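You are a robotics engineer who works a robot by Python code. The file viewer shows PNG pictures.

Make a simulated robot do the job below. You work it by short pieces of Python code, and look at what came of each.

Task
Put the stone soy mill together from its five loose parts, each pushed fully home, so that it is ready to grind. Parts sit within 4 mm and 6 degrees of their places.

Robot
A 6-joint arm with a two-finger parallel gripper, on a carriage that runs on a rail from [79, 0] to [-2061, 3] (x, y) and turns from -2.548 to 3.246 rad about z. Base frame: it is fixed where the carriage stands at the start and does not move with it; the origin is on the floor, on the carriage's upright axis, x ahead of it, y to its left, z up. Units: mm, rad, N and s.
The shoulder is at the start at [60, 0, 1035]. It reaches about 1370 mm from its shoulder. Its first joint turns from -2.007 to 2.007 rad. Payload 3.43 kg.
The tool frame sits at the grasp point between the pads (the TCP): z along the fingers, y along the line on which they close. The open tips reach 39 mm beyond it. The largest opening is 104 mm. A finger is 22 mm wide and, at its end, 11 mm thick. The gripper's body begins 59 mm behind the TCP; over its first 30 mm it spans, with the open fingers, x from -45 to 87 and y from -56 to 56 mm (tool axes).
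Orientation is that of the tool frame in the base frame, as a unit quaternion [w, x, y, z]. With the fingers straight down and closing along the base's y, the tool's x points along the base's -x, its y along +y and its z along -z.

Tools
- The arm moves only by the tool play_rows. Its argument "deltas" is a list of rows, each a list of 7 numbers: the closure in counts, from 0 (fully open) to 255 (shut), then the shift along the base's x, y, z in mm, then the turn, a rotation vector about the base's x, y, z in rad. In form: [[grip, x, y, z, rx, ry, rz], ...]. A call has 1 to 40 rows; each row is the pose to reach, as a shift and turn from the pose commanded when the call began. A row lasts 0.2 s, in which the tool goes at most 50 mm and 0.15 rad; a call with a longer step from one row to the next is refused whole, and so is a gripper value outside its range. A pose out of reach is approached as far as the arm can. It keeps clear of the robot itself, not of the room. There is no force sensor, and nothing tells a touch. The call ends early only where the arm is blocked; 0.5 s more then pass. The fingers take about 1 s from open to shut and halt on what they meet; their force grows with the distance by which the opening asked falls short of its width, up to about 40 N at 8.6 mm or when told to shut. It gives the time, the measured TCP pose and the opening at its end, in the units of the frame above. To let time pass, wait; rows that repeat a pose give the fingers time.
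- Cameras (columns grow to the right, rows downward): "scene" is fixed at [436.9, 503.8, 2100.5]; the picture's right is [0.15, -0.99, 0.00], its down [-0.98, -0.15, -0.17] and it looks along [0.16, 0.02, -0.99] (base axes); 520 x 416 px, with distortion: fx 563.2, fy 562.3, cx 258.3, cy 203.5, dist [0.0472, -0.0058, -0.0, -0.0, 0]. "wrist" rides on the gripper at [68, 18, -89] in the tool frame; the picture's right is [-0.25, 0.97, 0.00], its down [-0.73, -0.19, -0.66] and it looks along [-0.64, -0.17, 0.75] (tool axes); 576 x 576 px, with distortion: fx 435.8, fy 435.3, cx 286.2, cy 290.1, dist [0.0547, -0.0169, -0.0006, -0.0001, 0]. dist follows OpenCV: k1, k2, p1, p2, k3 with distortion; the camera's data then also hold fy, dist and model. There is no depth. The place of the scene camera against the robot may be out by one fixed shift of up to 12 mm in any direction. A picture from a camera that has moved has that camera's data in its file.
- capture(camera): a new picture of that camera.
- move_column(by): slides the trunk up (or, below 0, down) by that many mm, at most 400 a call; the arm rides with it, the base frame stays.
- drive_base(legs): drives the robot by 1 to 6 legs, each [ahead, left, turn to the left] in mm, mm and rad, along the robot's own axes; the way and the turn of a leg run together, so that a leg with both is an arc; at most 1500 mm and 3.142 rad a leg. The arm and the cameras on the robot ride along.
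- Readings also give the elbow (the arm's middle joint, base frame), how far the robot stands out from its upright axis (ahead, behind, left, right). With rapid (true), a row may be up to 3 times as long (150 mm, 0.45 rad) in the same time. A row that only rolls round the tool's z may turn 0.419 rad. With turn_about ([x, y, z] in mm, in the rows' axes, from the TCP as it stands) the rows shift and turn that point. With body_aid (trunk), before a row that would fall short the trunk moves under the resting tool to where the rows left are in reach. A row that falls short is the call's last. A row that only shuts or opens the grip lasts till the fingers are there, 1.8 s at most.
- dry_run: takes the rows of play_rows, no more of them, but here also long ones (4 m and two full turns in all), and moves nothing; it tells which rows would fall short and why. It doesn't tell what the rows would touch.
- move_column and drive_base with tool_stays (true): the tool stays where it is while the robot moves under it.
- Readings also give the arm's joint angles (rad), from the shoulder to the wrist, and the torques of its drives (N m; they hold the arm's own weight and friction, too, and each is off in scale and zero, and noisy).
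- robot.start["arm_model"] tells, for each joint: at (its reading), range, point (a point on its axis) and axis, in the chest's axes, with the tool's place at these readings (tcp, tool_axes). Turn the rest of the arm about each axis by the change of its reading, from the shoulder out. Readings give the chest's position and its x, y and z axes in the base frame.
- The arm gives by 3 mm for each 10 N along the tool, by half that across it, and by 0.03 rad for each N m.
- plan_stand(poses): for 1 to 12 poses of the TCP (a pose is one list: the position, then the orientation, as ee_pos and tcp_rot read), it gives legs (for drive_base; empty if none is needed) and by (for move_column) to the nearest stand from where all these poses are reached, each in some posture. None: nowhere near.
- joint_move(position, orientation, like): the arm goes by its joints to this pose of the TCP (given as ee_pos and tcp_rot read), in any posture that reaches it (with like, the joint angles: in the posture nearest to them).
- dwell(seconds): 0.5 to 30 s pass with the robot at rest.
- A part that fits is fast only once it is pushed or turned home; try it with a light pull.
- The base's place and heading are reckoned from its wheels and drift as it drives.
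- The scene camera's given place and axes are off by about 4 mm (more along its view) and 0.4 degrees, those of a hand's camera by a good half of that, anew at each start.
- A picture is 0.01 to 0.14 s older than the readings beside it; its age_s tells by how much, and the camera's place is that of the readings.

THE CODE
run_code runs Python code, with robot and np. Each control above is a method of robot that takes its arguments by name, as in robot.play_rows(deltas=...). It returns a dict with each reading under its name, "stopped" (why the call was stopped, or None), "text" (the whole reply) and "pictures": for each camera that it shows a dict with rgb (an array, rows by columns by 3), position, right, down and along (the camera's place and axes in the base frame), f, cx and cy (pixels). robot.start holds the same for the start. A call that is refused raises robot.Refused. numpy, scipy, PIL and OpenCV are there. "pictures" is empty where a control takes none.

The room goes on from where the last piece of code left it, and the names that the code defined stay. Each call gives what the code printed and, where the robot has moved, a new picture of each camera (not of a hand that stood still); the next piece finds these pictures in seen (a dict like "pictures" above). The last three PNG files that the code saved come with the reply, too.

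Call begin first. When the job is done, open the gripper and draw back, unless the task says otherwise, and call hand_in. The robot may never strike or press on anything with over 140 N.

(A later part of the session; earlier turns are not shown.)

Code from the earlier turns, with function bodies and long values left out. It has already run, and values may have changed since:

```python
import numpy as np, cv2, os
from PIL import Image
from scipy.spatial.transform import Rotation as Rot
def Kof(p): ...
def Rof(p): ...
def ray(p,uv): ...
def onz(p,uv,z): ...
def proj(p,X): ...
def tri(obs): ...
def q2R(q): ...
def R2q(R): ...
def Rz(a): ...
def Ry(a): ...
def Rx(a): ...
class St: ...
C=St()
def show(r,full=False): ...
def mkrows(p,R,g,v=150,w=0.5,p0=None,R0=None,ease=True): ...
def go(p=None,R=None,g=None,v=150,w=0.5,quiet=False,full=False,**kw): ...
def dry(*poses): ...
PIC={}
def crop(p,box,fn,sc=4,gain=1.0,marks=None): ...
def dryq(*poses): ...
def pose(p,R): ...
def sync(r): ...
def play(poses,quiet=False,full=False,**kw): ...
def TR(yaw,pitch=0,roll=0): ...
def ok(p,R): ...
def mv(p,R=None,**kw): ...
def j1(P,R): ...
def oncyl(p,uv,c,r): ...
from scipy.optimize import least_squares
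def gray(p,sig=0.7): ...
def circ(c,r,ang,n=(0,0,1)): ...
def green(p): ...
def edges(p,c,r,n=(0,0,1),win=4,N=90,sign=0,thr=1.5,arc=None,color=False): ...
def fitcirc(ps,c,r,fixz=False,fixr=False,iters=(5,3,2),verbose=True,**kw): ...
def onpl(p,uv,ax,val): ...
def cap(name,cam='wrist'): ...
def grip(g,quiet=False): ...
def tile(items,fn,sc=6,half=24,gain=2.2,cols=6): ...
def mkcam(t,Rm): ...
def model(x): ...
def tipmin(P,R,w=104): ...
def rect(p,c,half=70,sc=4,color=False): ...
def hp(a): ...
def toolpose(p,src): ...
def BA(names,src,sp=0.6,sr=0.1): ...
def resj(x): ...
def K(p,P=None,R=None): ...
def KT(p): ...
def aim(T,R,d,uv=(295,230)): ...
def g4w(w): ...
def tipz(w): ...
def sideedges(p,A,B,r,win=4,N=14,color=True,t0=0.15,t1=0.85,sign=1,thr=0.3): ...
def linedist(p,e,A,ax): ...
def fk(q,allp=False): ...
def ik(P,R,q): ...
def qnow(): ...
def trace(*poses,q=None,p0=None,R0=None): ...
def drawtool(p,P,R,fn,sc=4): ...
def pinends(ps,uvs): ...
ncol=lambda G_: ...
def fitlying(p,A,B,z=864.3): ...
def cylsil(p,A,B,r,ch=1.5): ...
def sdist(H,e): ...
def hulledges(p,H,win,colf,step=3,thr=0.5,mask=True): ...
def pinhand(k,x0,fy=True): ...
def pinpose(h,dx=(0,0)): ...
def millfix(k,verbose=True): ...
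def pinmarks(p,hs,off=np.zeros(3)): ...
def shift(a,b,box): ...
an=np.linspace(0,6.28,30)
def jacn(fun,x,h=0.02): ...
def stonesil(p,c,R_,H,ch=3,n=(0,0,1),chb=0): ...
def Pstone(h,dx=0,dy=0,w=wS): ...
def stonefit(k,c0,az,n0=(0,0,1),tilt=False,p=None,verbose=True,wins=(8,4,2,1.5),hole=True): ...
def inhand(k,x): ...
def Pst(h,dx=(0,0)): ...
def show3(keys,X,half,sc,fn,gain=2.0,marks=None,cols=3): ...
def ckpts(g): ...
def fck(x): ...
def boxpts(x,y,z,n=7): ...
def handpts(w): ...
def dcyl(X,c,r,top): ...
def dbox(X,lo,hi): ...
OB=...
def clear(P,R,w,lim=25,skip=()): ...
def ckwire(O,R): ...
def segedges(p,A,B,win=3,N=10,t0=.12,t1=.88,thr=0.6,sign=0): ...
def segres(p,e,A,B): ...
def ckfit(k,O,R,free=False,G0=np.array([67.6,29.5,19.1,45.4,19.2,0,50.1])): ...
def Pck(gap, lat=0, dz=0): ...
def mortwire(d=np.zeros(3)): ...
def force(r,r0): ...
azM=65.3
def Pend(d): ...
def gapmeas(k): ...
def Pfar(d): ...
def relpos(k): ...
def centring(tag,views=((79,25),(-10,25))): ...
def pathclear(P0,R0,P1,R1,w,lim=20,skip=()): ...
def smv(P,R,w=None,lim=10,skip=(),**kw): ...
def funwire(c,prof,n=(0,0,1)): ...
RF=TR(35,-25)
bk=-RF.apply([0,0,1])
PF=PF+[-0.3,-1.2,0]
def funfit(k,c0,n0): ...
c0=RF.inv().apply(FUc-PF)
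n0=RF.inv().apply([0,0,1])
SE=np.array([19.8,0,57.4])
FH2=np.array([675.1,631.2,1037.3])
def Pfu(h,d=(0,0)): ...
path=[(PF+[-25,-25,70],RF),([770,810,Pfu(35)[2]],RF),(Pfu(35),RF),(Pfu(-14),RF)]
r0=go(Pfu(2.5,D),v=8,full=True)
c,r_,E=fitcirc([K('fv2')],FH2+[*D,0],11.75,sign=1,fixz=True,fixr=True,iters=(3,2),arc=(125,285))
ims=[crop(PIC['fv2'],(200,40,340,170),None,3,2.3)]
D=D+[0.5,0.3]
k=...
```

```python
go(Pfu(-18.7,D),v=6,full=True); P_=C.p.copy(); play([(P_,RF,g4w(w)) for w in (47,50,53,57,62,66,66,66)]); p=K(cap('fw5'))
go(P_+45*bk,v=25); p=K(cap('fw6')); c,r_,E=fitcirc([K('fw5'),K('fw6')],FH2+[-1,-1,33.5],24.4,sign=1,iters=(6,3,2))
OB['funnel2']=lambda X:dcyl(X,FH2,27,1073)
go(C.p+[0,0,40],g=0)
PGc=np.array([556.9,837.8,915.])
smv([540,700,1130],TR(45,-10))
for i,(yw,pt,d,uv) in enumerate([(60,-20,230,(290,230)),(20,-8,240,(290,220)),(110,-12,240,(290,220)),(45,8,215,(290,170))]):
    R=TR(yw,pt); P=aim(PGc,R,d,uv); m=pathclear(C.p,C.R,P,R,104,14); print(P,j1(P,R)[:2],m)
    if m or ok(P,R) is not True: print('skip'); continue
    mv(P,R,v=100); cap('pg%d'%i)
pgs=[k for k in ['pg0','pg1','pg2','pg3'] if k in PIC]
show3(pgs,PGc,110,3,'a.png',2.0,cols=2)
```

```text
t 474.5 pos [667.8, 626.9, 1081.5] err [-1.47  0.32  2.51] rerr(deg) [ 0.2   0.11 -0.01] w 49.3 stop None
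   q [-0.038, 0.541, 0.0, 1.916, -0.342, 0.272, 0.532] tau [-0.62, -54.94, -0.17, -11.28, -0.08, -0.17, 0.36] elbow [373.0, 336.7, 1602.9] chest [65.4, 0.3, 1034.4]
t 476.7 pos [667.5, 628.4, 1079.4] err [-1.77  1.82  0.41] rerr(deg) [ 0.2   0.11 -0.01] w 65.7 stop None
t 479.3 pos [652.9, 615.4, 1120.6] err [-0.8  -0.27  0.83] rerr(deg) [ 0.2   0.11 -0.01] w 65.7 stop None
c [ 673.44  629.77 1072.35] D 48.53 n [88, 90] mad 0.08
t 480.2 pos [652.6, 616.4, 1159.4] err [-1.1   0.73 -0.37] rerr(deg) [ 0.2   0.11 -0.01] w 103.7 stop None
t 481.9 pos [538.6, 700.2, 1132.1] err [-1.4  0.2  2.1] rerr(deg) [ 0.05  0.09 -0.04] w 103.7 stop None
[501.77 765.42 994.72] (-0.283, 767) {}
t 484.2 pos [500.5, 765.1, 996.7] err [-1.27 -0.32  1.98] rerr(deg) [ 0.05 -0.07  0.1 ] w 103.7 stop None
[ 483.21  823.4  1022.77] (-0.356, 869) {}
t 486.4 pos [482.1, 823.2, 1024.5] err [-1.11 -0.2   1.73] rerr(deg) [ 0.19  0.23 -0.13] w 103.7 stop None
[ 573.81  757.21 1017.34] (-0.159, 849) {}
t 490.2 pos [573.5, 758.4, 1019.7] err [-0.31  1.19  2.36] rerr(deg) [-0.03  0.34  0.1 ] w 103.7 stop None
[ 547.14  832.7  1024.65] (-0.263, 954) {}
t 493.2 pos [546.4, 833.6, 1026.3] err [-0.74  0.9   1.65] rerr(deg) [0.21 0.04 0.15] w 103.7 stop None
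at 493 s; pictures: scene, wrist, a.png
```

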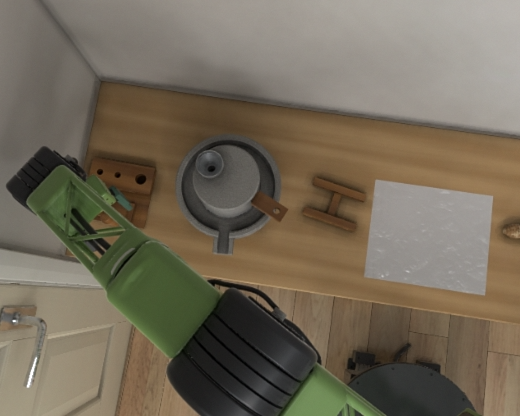

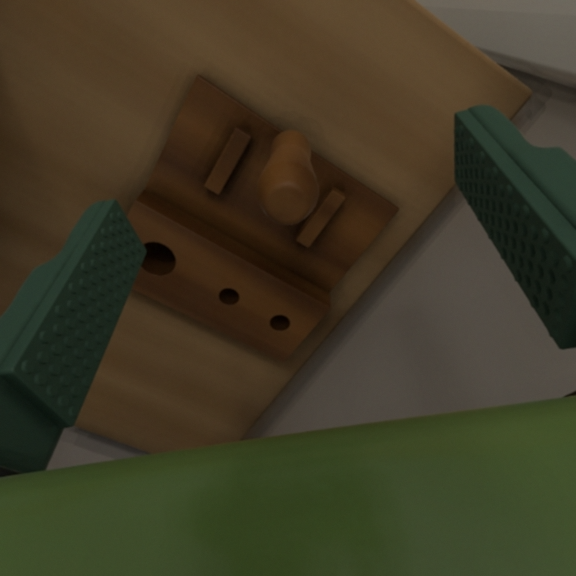

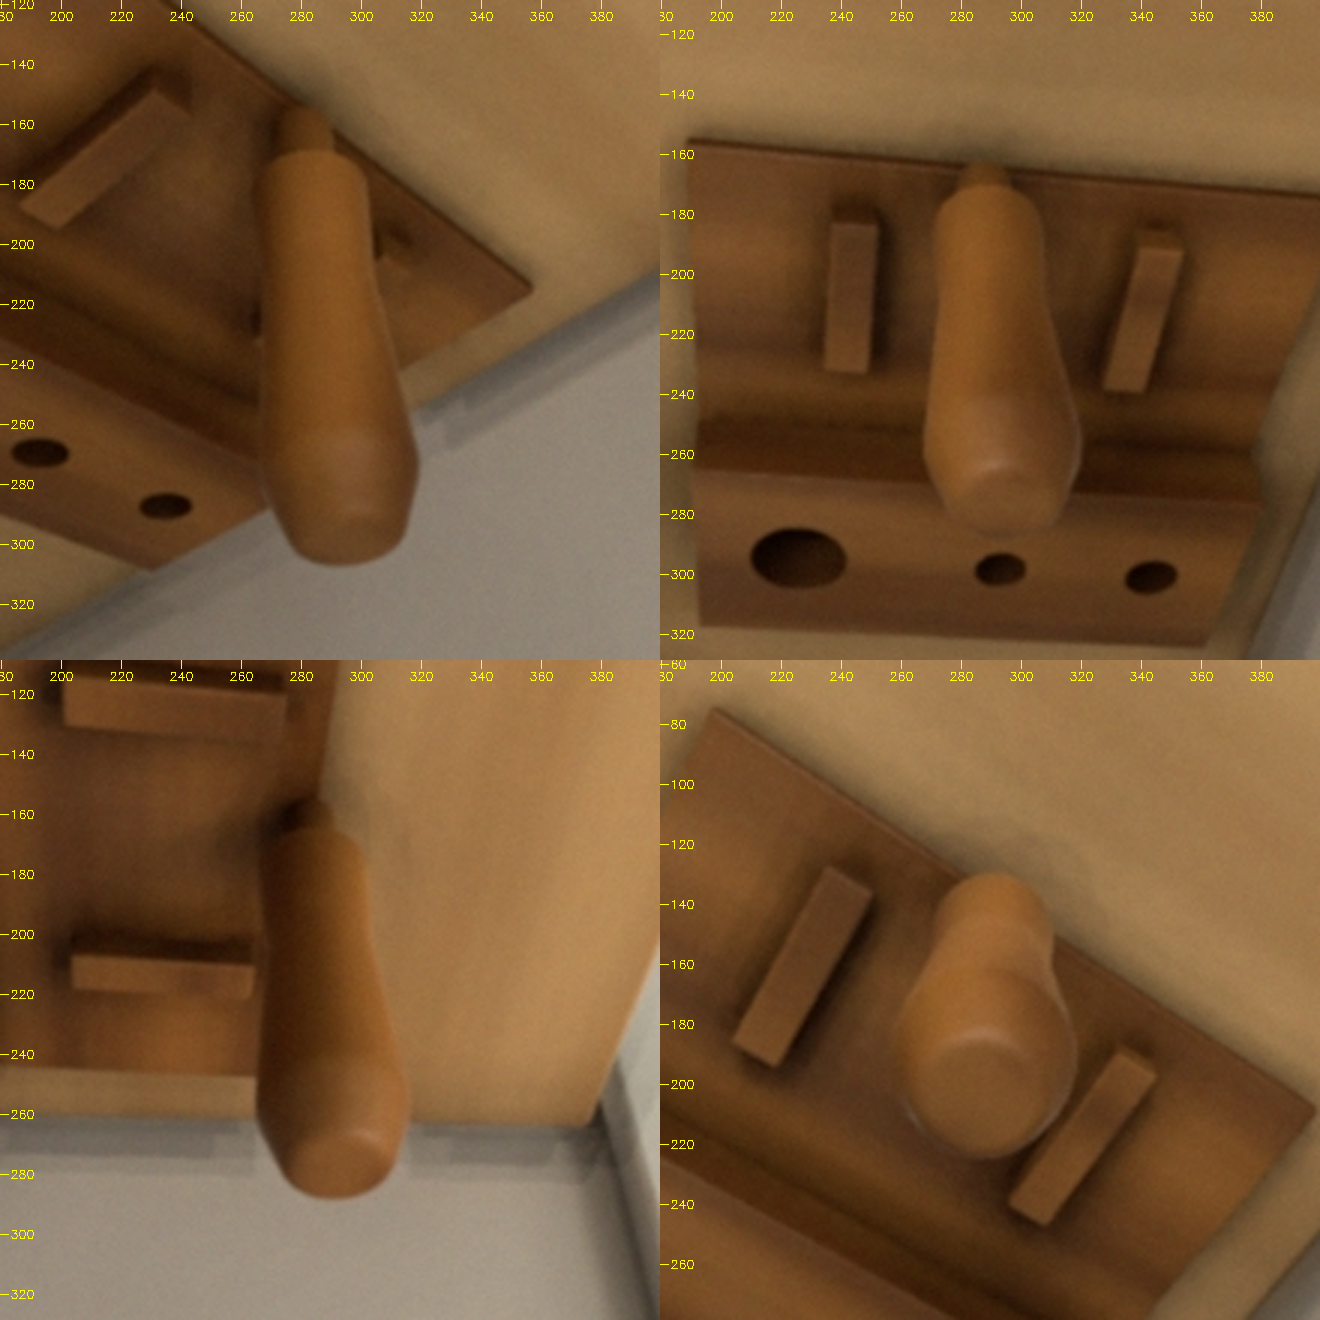

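```python
def raxis(p,uv,c):
    d=ray(p,uv); o=p['position']; t=((c[:2]-o[:2])@d[:2])/(d[:2]@d[:2]); X=o+t*d; n=np.array([-d[1],d[0]]); n/=np.linalg.norm(n); return (X[:2]-c[:2])@n,X[2]
PP={'pg0':[((264.7,180),(301.5,181)),((266.5,273),(319,272)),((272,165),(290.5,163)),((266,215),(306.5,215))],'pg1':[((270,192),(307.5,192)),((267.3,256),(320,258))],'pg2':[((265.5,180),(301.5,178)),((265,255),(316,260))],'pg3':[((258.5,190),(318.5,190)),((271.5,146),(310.5,148))]}
def fpg(x): return [raxis(K(k),a,x)[0]+raxis(K(k),b,x)[0] for k,v in PP.items() for a,b in v]
so=least_squares(fpg,[556.9,837.8]); cg=so.x; print(cg,so.fun/2)
for k,v in PP.items():
    for a,b in v: (ra,za),(rb,zb)=raxis(K(k),a,cg),raxis(K(k),b,cg); print(k,'z %.1f D %.1f'%((za+zb)/2,abs(ra-rb)))
PGprof=[(862.3,5.8),(881,10.3),(905,10.3),(942,12.3),(955.5,8.7)]
show3(pgs,PGc,90,4,'a.png',2.0,cols=2,marks=np.vstack([circ([*cg,z],r,np.linspace(0,6.28,30)) for z,r in PGprof]))
```

```text
[558.49 838.43] [ 0.2  -0.38  0.3  -0.27 -0.04  0.05 -0.04  0.11  0.33 -0.23]
pg0 z 879.4 D 20.5
pg0 z 940.8 D 25.9
pg0 z 866.3 D 10.8
pg0 z 904.2 D 21.6
pg1 z 888.8 D 21.9
pg1 z 943.2 D 26.4
pg2 z 880.6 D 21.3
pg2 z 942.7 D 25.5
pg3 z 944.0 D 25.4
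pg3 z 876.9 D 21.6
at 493 s; pictures: a.png
```

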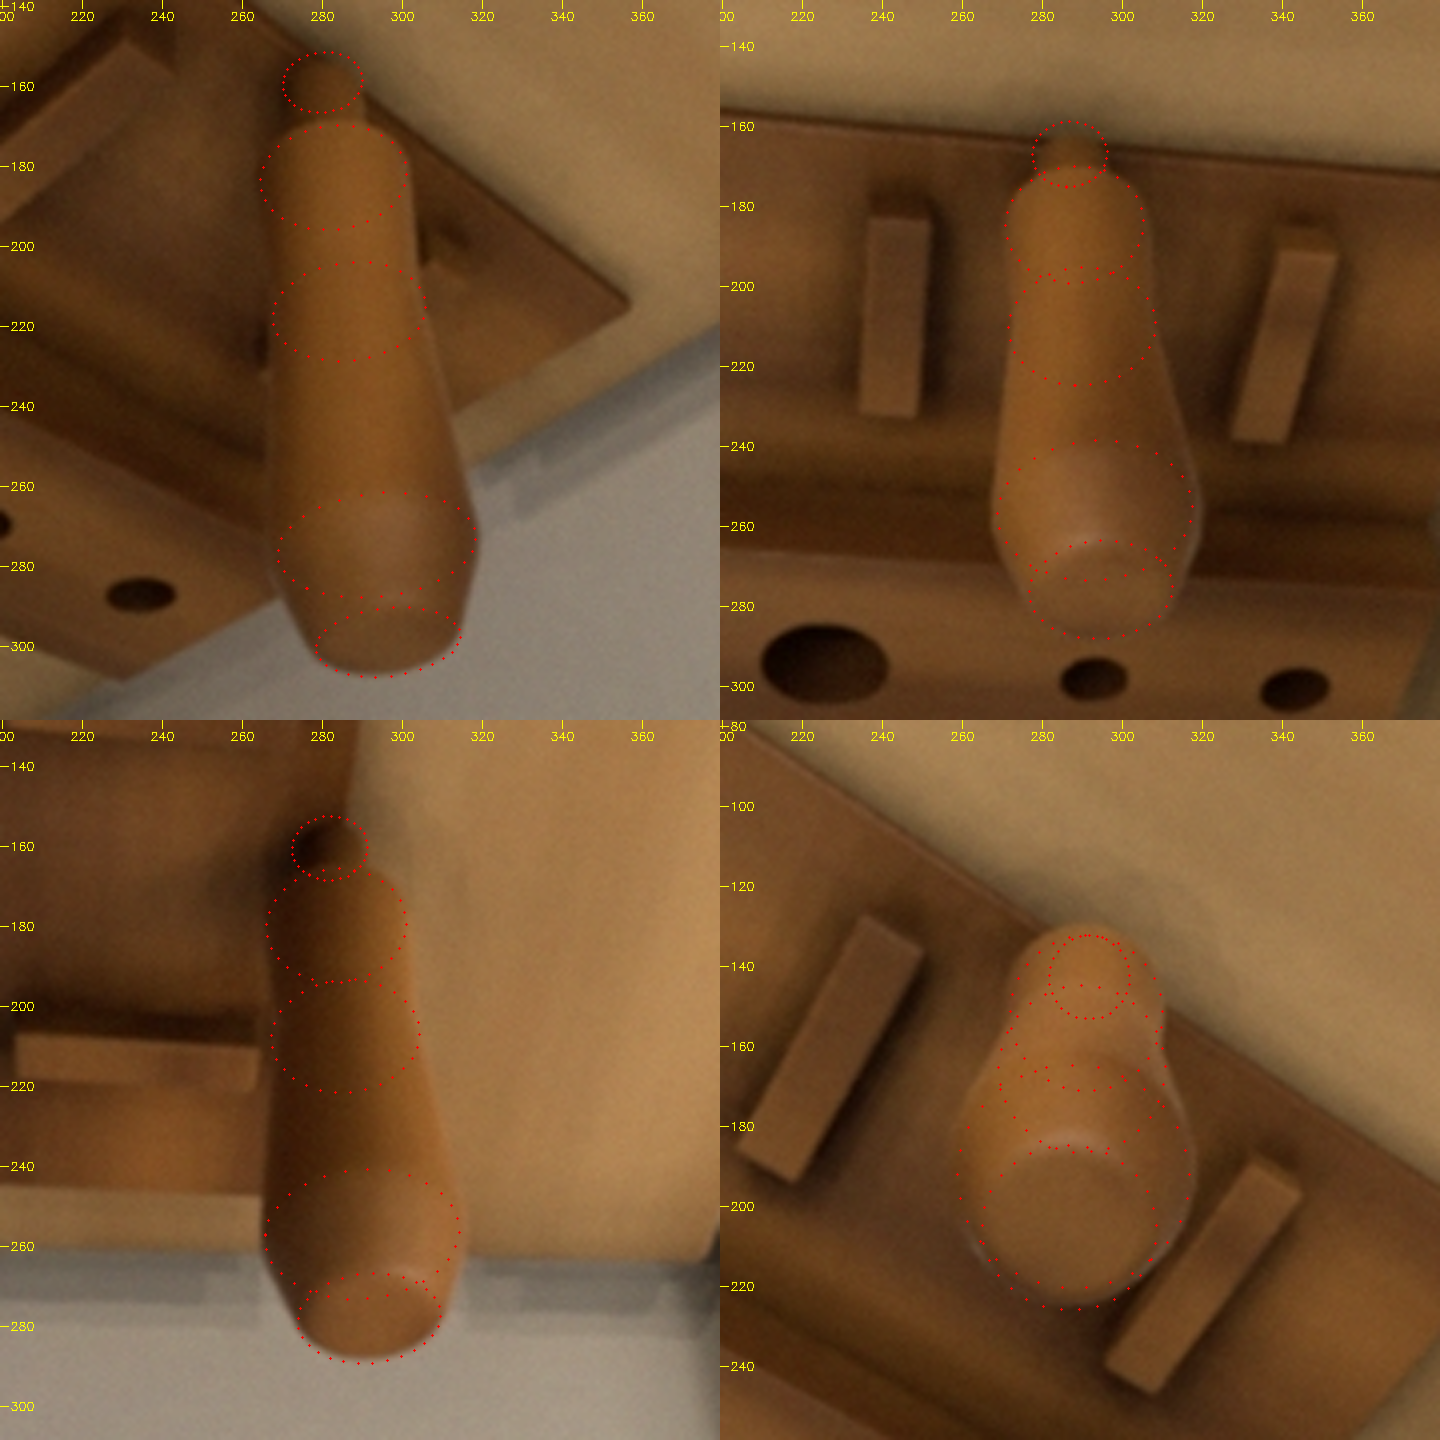

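```python
cg=np.array([558.5,838.4]); RP=TR(40,-26); tp=np.array([0,0,tipz(21.5)])
PP_=np.r_[cg,889.0]-RP.apply(tp); bk=-RP.apply([0,0,1]); PE=RP.inv().apply(np.r_[cg,862.3]-PP_); print(PP_,PE,j1(PP_,RP)); print(clear(PP_,RP,40,25,('peg',)))
RQ=TR(0,-26); CH=np.array([611.9,494.6,1025.3])
def Ppg(h,d=(0,0)): return CH+[d[0],d[1],h]-RQ.apply(PE)
path=[(PP_+[0,0,110]+20*bk,RP),(PP_+60*bk,RP),(PP_,RP),(PP_+[0,0,90],RP),([520,740,Ppg(40)[2]],RP),([530,560,Ppg(40)[2]],RQ),(Ppg(40),RQ),(Ppg(-20),RQ)]
trace(*path); dry(*path); print(clear(Ppg(-20),RQ,40,25))
OB['peg']=lambda X:np.minimum(dcyl(X,cg,11,915),np.maximum(dcyl(X,cg,13,955.5),915-X[:,2]))
print(pathclear(*path[0],*path[1],40,12),pathclear(*path[1],*path[2],40,12))
```

```text
[550.53 831.71 910.34] [11.7  -0.   47.74] (-0.309, 820, array([ 478.5 ,  771.27, 1103.13]))
[(8.6, 'fingers', 'rib1'), (18.4, 'fingers', 'plate'), (22.8, 'fingers', 'counter'), (22.8, 'fingers', 'rib2')]
end [-0.31  0.68  1.74 -0.53  0.35  0.87] min|j5| 0.35 j1 range -0.31 -0.27  
end [-0.32  0.74  1.81 -0.82  0.24  1.18] min|j5| 0.24 j1 range -0.32 -0.31  
end [-0.31  0.82  1.77 -0.93  0.21  1.29] min|j5| 0.21 j1 range -0.32 -0.31  
end [-0.31  0.72  1.74 -0.6   0.31  0.94] min|j5| 0.23 j1 range -0.31 -0.31  
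end [-0.29  0.51  1.89 -0.49  0.35  0.81] min|j5| 0.31 j1 range -0.31 -0.29  
end [-0.21  0.39  2.13 -0.84  0.52  1.73] min|j5| 0.36 j1 range -0.29 -0.21  
end [-0.05  0.38  2.15 -0.87  0.44  1.61] min|j5| 0.44 j1 range -0.19 -0.05  
end [-0.06  0.46  2.2  -1.12  0.37  1.88] min|j5| 0.37 j1 range -0.06 -0.06  
every row is in reach
[(-0.2, 'fingers', 'crank'), (17.7, 'fingers', 'stone')]
{('fingers', 'peg'): 10.7} {('fingers', 'peg'): 7.0, ('fingers', 'rib1'): 8.6}
at 493 s; pictures: scene, wrist
```

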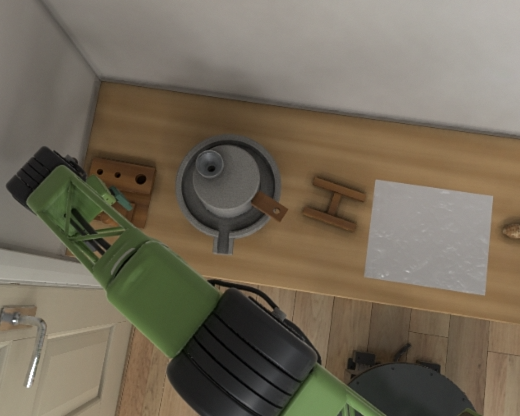

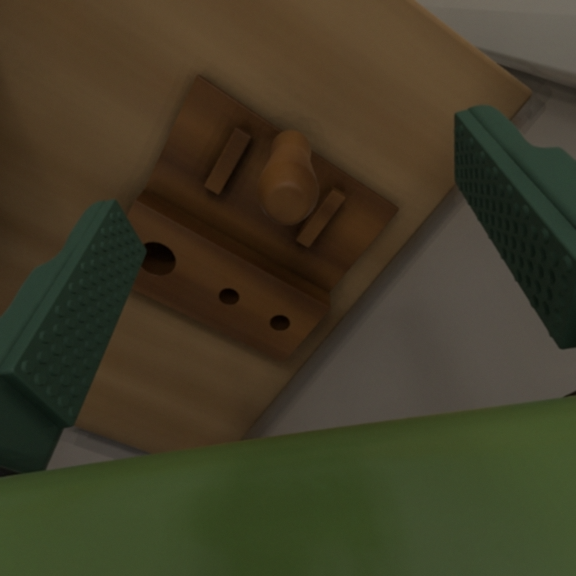

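```python
PP_=np.r_[cg,893.0]-RP.apply(tp); PE=RP.inv().apply(np.r_[cg,862.3]-PP_)
PGprof=[(862.3,5.8),(880.5,10.6),(905,10.8),(942,13),(955,8.7)]
def pegwire(base,n=(0,0,1)): return np.vstack([circ(np.array(base)+(z-862.3)*np.array(n),r,np.linspace(0,6.28,30),n) for z,r in PGprof])
smv(PP_+[0,0,110]+20*bk,RP,g=g4w(44),v=80); smv(PP_+70*bk,RP,lim=5,v=60); cap('ph0'); go(PP_+30*bk,v=30); cap('ph1')
Image.fromarray(np.hstack([crop(PIC[k],(200,20,400,400),None,3,2.2,proj(K(k),pegwire([*cg,862.3]))) for k in ['ph0','ph1']])).save('a.png')
```

```text
t 494.9 pos [542.8, 827.7, 1043.1] err [-1.01  1.62  0.79] rerr(deg) [-0.02  0.17 -0.13] w 44.2 stop None
t 496.8 pos [526.0, 812.7, 977.2] err [-1.02  0.71 -0.05] rerr(deg) [-0.28  0.22 -0.21] w 44.1 stop None
t 498.6 pos [538.5, 823.2, 942.3] err [-1.95 -0.06  1.  ] rerr(deg) [-0.19  0.23 -0.04] w 44.1 stop None
at 499 s; pictures: scene, wrist, a.png
```

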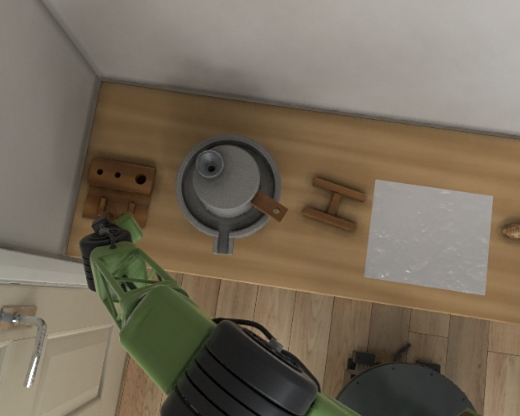

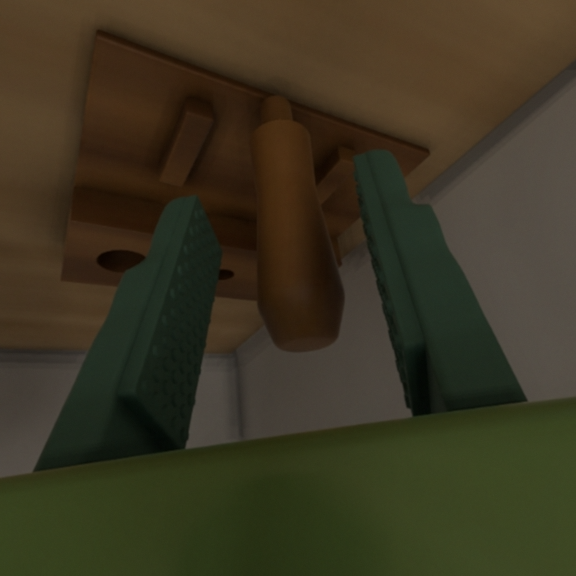

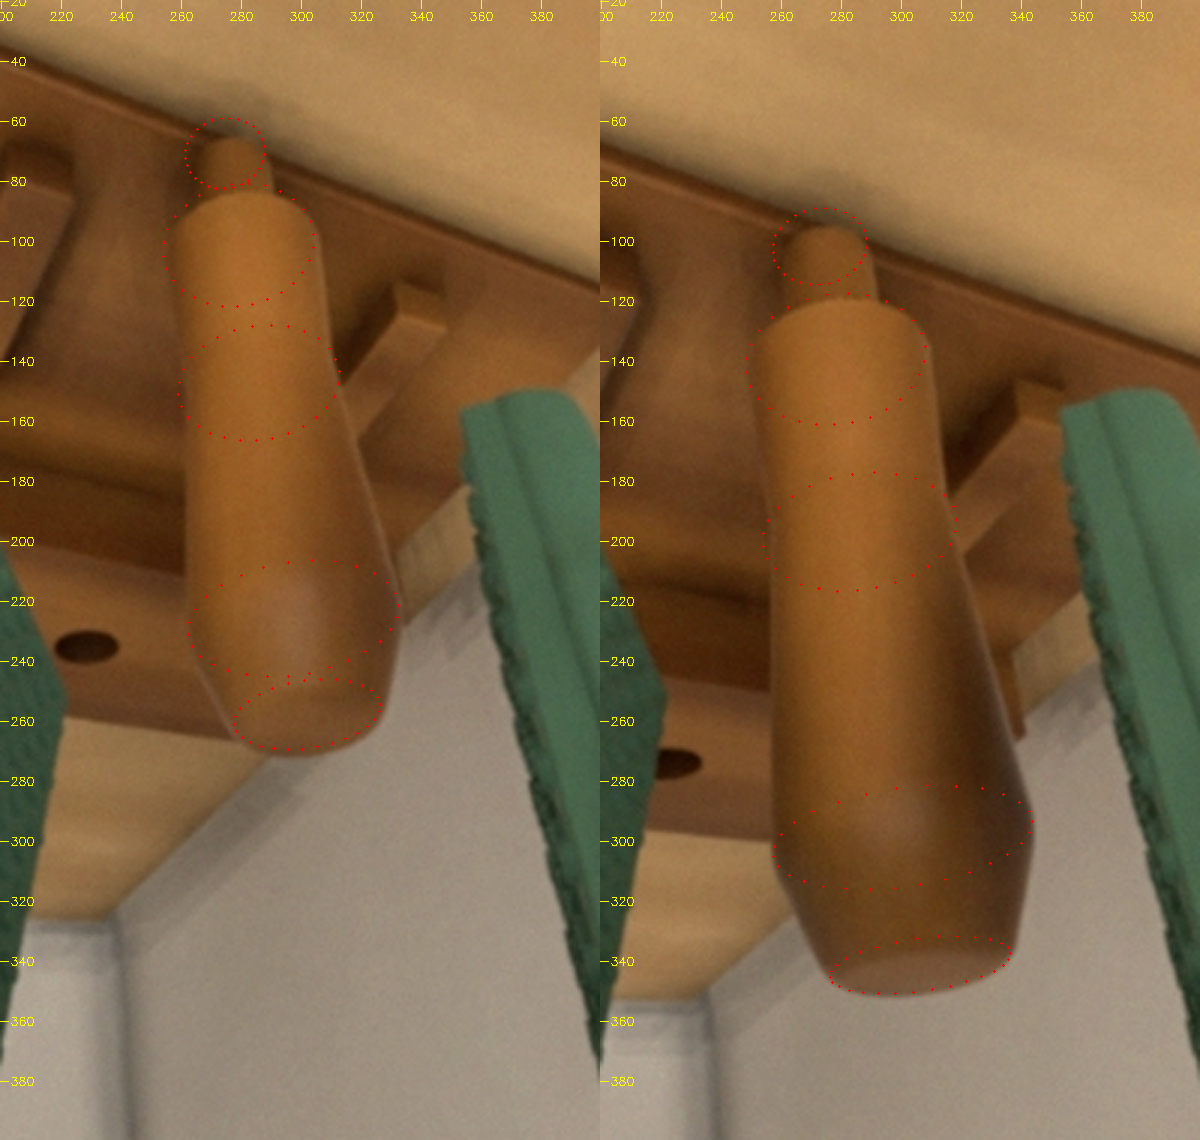

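```python
PP_=PP_+RP.apply([0,0.5,0])
go(PP_+8*bk,v=25); go(PP_,v=12,full=True); cap('ph2')
play([(PP_,RP,g4w(w)) for w in (37,31,27,24,21,17)]+[(PP_,RP,255)]*3,full=True); cap('ph3')
go(PP_+[0,0,30],v=25,full=True); cap('ph4'); nP=RP.inv().apply([0,0,1])
Image.fromarray(np.hstack([crop(PIC[k],(220,90,380,430),None,3,2.2,proj(KT(PIC[k]),pegwire(PE,nP))) for k in ['ph2','ph3','ph4']])).save('a.png')
```

```text
t 500.1 pos [547.0, 831.1, 923.4] err [-0.52  1.26  1.87] rerr(deg) [-0.08  0.26 -0.02] w 44.4 stop None
t 501.1 pos [550.5, 833.0, 916.7] err [0.29 0.91 2.36] rerr(deg) [-0.19  0.23 -0.04] w 44.1 stop None
   q [-0.311, 0.815, 0.0, 1.765, -0.878, 0.223, 1.234] tau [1.06, -68.94, -0.4, -10.23, -0.1, -0.23, 0.21] elbow [349.8, 517.9, 1474.3] chest [65.4, 0.2, 1034.5]
t 503.7 pos [549.1, 832.2, 915.1] err [-1.11  0.11  0.76] rerr(deg) [-0.19  0.23 -0.04] w 24.2 stop None
   q [-0.309, 0.817, 0.0, 1.765, -0.878, 0.223, 1.234] tau [-0.22, -70.1, -0.2, -10.54, -0.25, -0.24, 0.12] elbow [349.0, 521.4, 1475.3] chest [65.4, 0.4, 1034.5]
t 505.4 pos [549.1, 832.5, 946.7] err [-1.11  0.41  2.36] rerr(deg) [-0.15  0.27 -0.29] w 24.2 stop None
   q [-0.309, 0.784, 0.0, 1.756, -0.752, 0.253, 1.105] tau [-0.29, -68.41, -0.41, -10.8, -0.3, -0.21, 0.2] elbow [341.1, 508.1, 1488.1] chest [65.4, 0.3, 1034.5]
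at 505 s; pictures: scene, wrist, a.png
```

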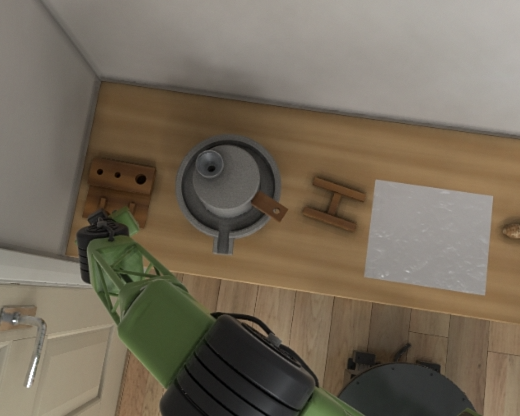

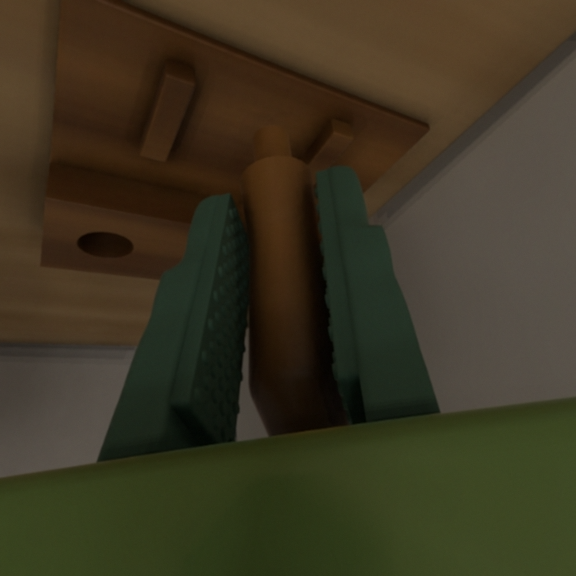

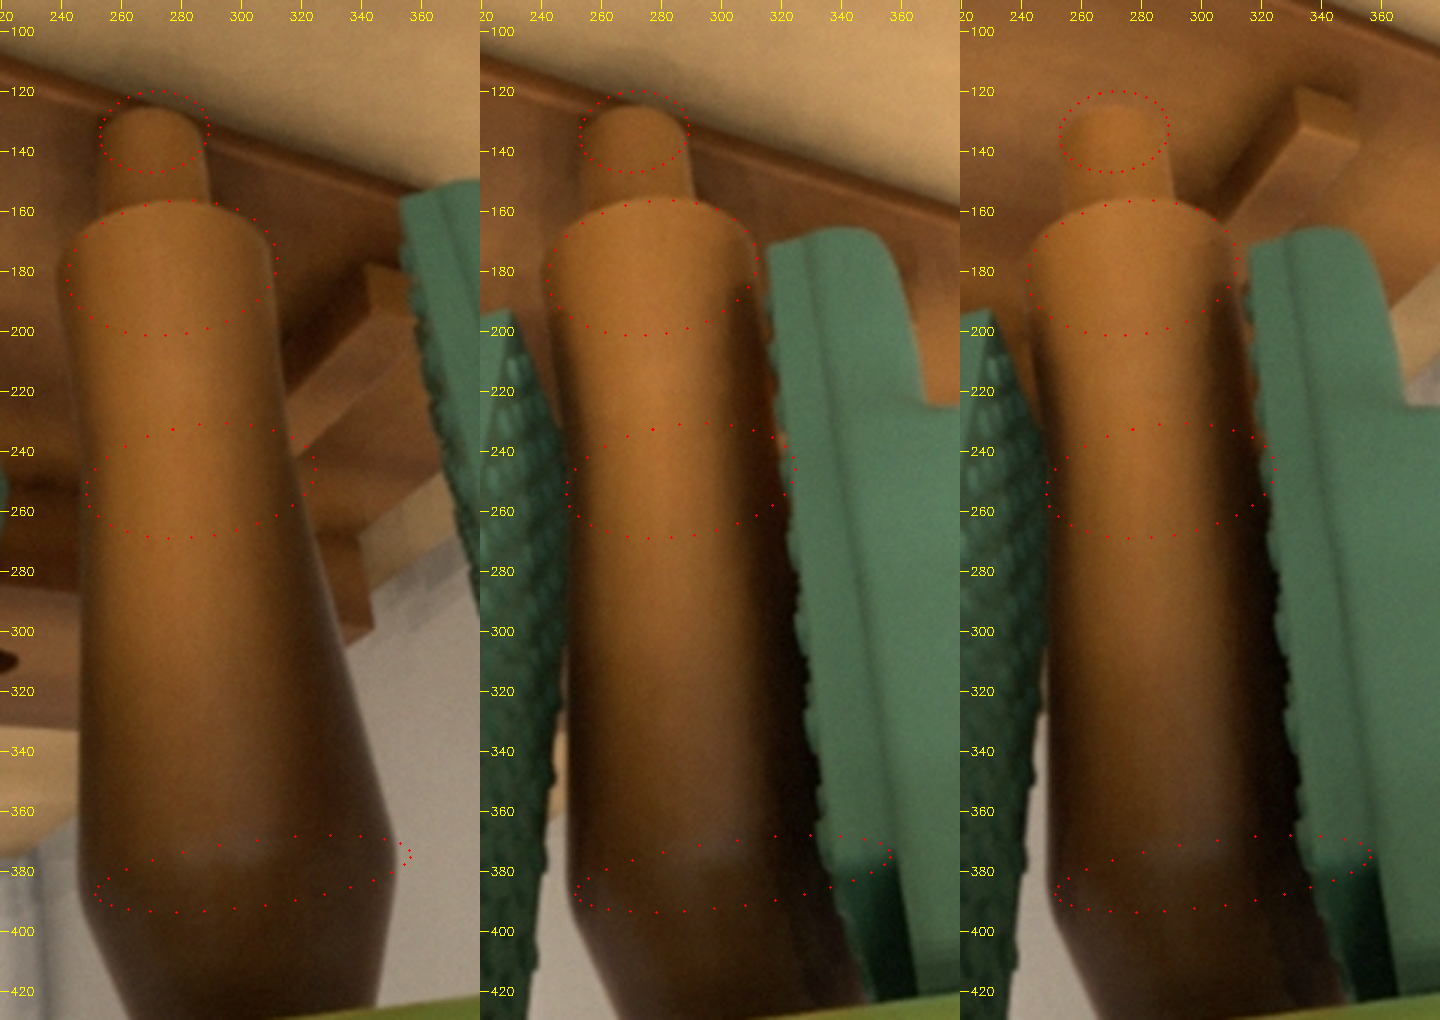

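```python
del OB['peg']
R2=TR(-50,90)*Rot.from_rotvec([0,0,-np.pi/2]); P=np.array([510,540,1760.])
path=[(PP_+[0,0,110],RP),([530,720,1200],TR(20,-5)),([560,600,1350],TR(-30,30)),(P,R2)]
trace(*path); dry(*path)
for a,b in path: smv(a,b,v=170)
p=cap('h4','scene'); cap('ph5')
pt=dict(p); pt['position']=R2.inv().apply(p['position']-P); pt['right'],pt['down'],pt['along']=(R2.inv().as_matrix()@Rof(p)).T
pt['position']=pt['position']-np.array([-0.7,0,7.5])
c=proj(pt,[0,0,15]).astype(int); t_=tipz(24.2)
crop(p,(c[0]-90,c[1]-80,c[0]+110,c[1]+80),'a.png',6,1.3,proj(pt,np.vstack([pegwire(PE,nP),[[a,b,t_] for a in(-10.6,10.6) for b in (12.8,-12.8)]])))
```

```text
end [-0.31  0.7   1.72 -0.54  0.34  0.88] min|j5| 0.26 j1 range -0.31 -0.31  
end [-0.24  0.5   1.64 -0.07  0.94  0.72] min|j5| 0.38 j1 range -0.31 -0.24  
end [0.05 0.38 1.57 0.51 1.39 1.13] min|j5| 0.96 j1 range -0.23 0.05  
end [0.24 0.19 1.36 1.57 1.72 0.02] min|j5| 1.38 j1 range 0.05 0.24  
every row is in reach
t 506.7 pos [547.4, 833.1, 1024.4] err [-2.81  1.01  0.06] rerr(deg) [-0.17  0.26 -0.19] w 24.2 stop None
t 508.7 pos [529.0, 720.8, 1200.7] err [-1.   0.8  0.7] rerr(deg) [0.14 0.14 0.06] w 24.2 stop None
t 511.5 pos [559.1, 600.6, 1352.6] err [-0.9  0.6  2.6] rerr(deg) [0.17 0.07 0.09] w 24.2 stop None
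t 515.5 pos [509.5, 539.2, 1761.1] err [-0.5 -0.8  1.1] rerr(deg) [ 0.13 -0.12  0.02] w 24.2 stop None
at 515 s; pictures: scene, wrist, a.png
```

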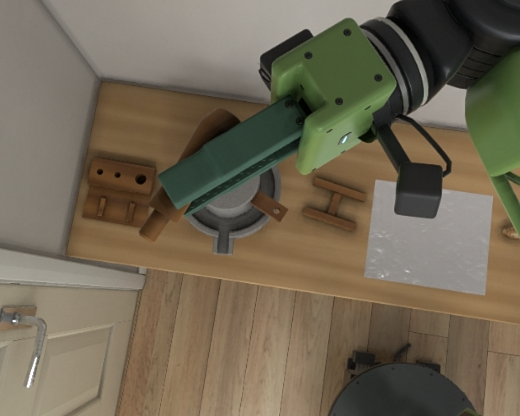

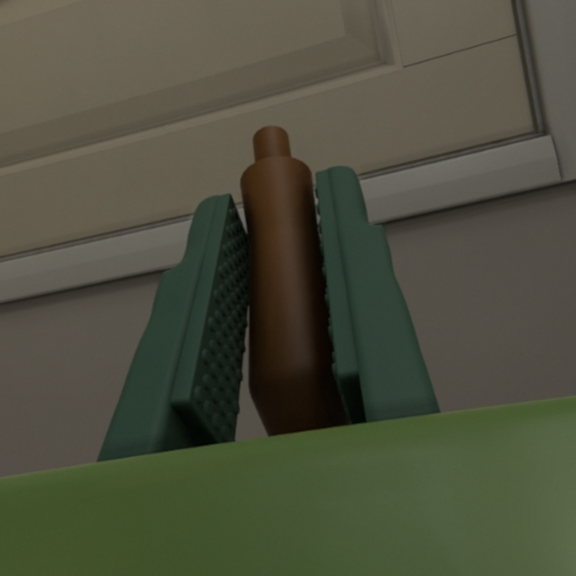

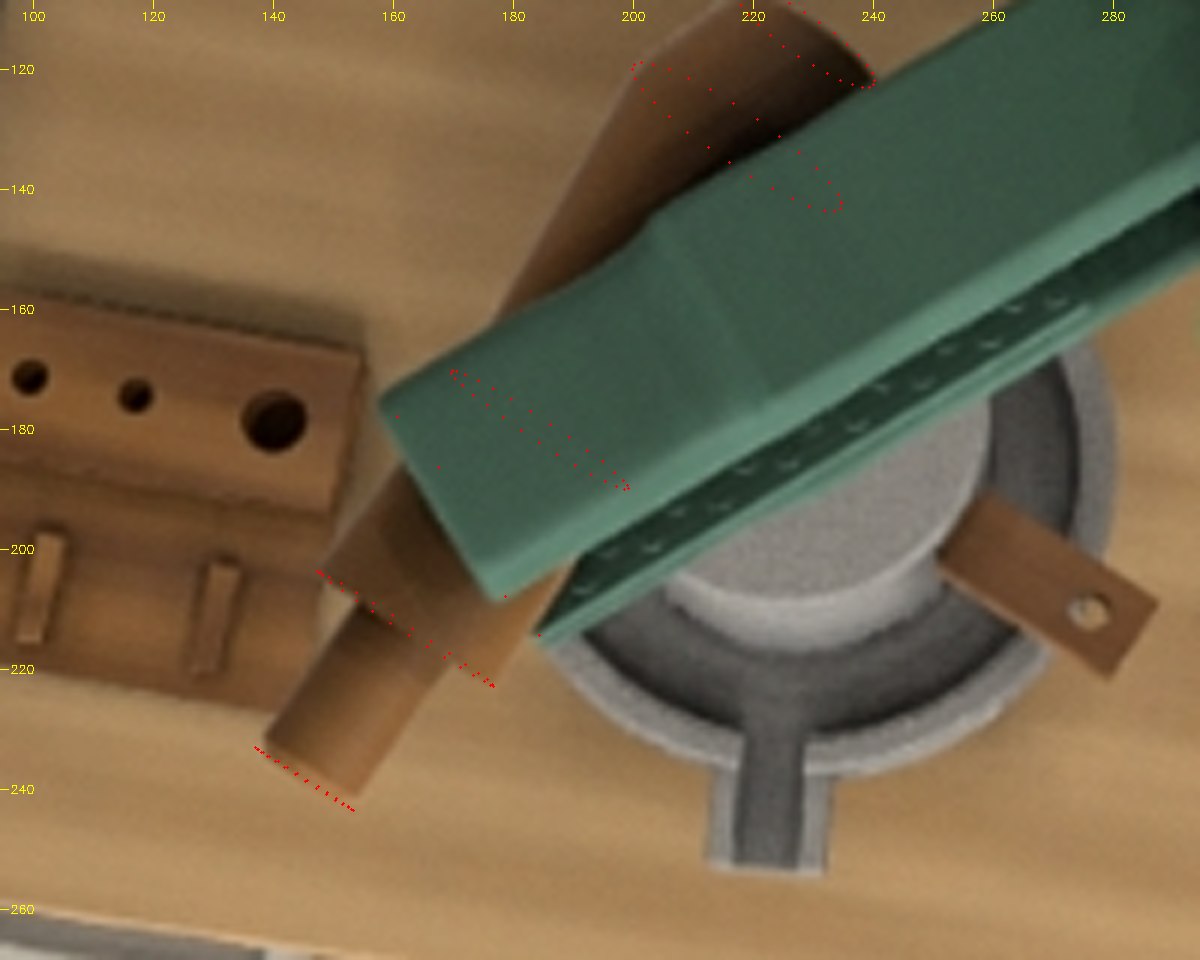

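```python
PE=PE+1.3*nP+[0,0.2,0]
path=[([560,580,1350],TR(-30,30)),([560,520,1200],TR(-5,-10)),(Ppg(45),RQ)]; trace(*path)
for a,b in path: smv(a,b,v=160)
go(Ppg(25),v=30); cap('pi0'); go(Ppg(10),v=15,full=True); cap('pi1')
cs=[fitcirc([K(k)],CH,6.4,sign=1,fixz=True,iters=(8,4,2))[0] for k in ['pi0','pi1']]
fitcirc([K(k) for k in ['pi0','pi1','e0','e1']],cs[1],6.4,sign=1,iters=(3,2))
Image.fromarray(np.hstack([crop(PIC[k],(200,30,340,190),None,5,2.3,np.vstack([proj(K(k),circ(c,6.4,an)),proj(KT(PIC[k]),circ(PE,5.6,an,nP))])) for k,c in zip(['pi0','pi1'],cs)])).save('a.png')
```

```text
end [0.07 0.36 1.6  0.5  1.39 1.11] min|j5| 1.38 j1 range 0.07 0.24  
end [-0.07  0.31  1.97 -0.2   0.77  1.09] min|j5| 0.77 j1 range -0.07 0.06  
end [-0.06  0.38  2.14 -0.85  0.45  1.58] min|j5| 0.45 j1 range -0.07 -0.06  
t 519.5 pos [557.2, 580.3, 1352.1] err [-2.8  0.3  2.1] rerr(deg) [ 0.07 -0.36 -0.29] w 24.2 stop None
t 522.1 pos [558.5, 519.9, 1201.0] err [-1.5 -0.1  1. ] rerr(deg) [ 0.08 -0.11  0.06] w 24.2 stop None
t 523.4 pos [600.9, 495.5, 1122.7] err [-0.59  1.1   1.66] rerr(deg) [ 0.14 -0.02 -0.09] w 24.2 stop None
t 524.6 pos [600.2, 494.7, 1101.5] err [-1.29  0.3   0.46] rerr(deg) [ 0.14  0.12 -0.09] w 24.2 stop None
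t 526.1 pos [599.9, 494.6, 1087.3] err [-1.59  0.2   1.26] rerr(deg) [ 0.14  0.12 -0.09] w 24.2 stop None
   q [-0.056, 0.417, 0.0, 2.169, -0.963, 0.408, 1.719] tau [0.11, -45.5, -0.25, -10.3, -0.38, -0.02, 0.12] elbow [320.7, 286.1, 1648.2] chest [65.4, 0.3, 1034.5]
c [ 609.74  493.03 1025.3 ] D 12.51 n [90] mad 0.04
c [ 609.29  492.58 1025.3 ] D 12.40 n [90] mad 0.06
c [ 611.74  492.5  1022.75] D 12.74 n [90, 90, 0, 37] mad 0.16
at 526 s; pictures: scene, wrist, a.png
```

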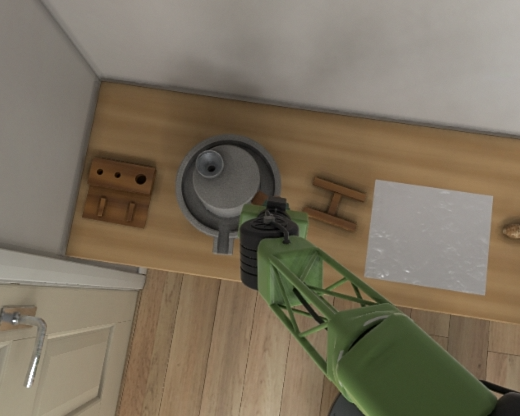

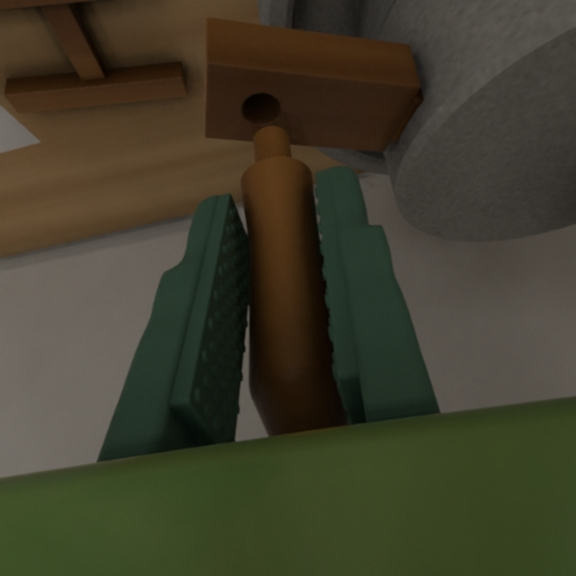

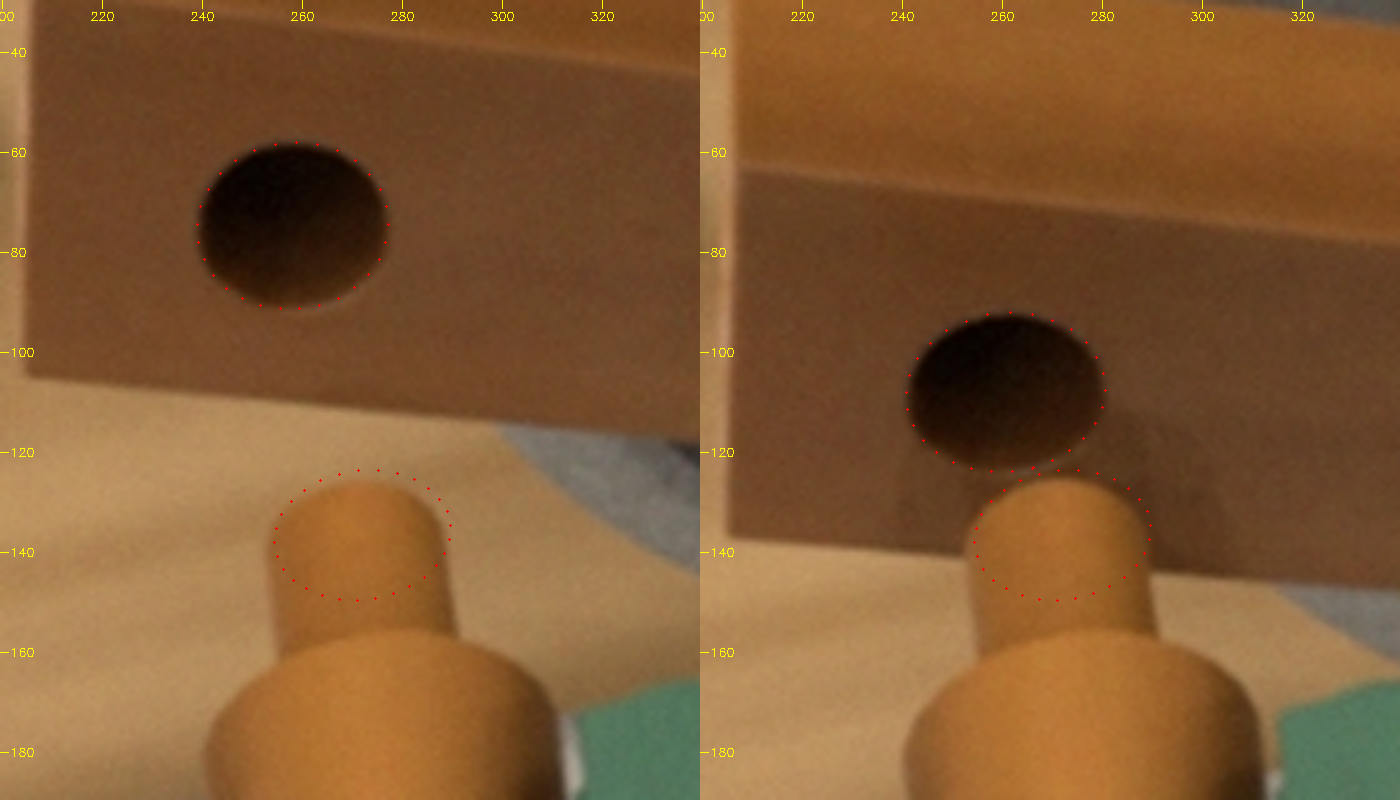

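```python
PE[1]=-0.15
c,_,_=fitcirc([K(k) for k in ['pi0','pi1']],[611.7,492.5,1022.8],6.36,sign=1,fixr=True,iters=(3,2))
c,_,_=fitcirc([K('pi1')],[611.7,492.5,1022.8],6.36,sign=1,fixz=True,iters=(3,2))
CH=c.copy(); go(Ppg(8),v=10); cap('pi2'); c,_,_=fitcirc([K('pi2')],CH,6.36,sign=1,fixz=True,iters=(3,2)); c3,_,_=fitcirc([K('pi2')],CH,6.36,sign=1,fixr=True,iters=(3,2))
CH=c.copy(); r0=go(Ppg(3),v=8,full=True); cap('pi3'); c,_,E=fitcirc([K('pi3')],CH,6.36,sign=1,fixz=True,fixr=True,iters=(3,2),arc=(95,280))
Image.fromarray(np.hstack([crop(PIC[k],(225,85,315,175),None,8,2.5,np.vstack([proj(K(k),circ(c,6.36,an)),proj(KT(PIC[k]),circ(PE,5.6,an,nP))])) for k in ['pi2','pi3']])).save('a.png')
```

```text
c [ 612.07  492.34 1022.39] D 12.72 n [90, 90] mad 0.16
c [ 611.64  492.13 1022.8 ] D 12.68 n [90] mad 0.06
t 527.4 pos [601.0, 494.5, 1083.4] err [-0.23  2.22  1.86] rerr(deg) [ 0.16  0.12 -0.2 ] w 24.2 stop None
c [ 612.8   492.25 1022.8 ] D 12.48 n [67] mad 0.04
c [ 614.32  492.   1021.31] D 12.72 n [67] mad 0.04
t 528.7 pos [601.2, 492.8, 1078.0] err [-1.19  0.4   1.46] rerr(deg) [ 0.16  0.12 -0.2 ] w 24.2 stop None
   q [-0.052, 0.428, 0.0, 2.182, -1.009, 0.394, 1.765] tau [0.33, -47.88, 0.25, -9.42, -0.21, 0.08, 0.21] elbow [326.6, 289.0, 1645.0] chest [65.5, 0.4, 1034.5]
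c [ 612.07  492.58 1022.8 ] D 12.72 n [90] mad 0.05
at 529 s; pictures: scene, wrist, a.png
```

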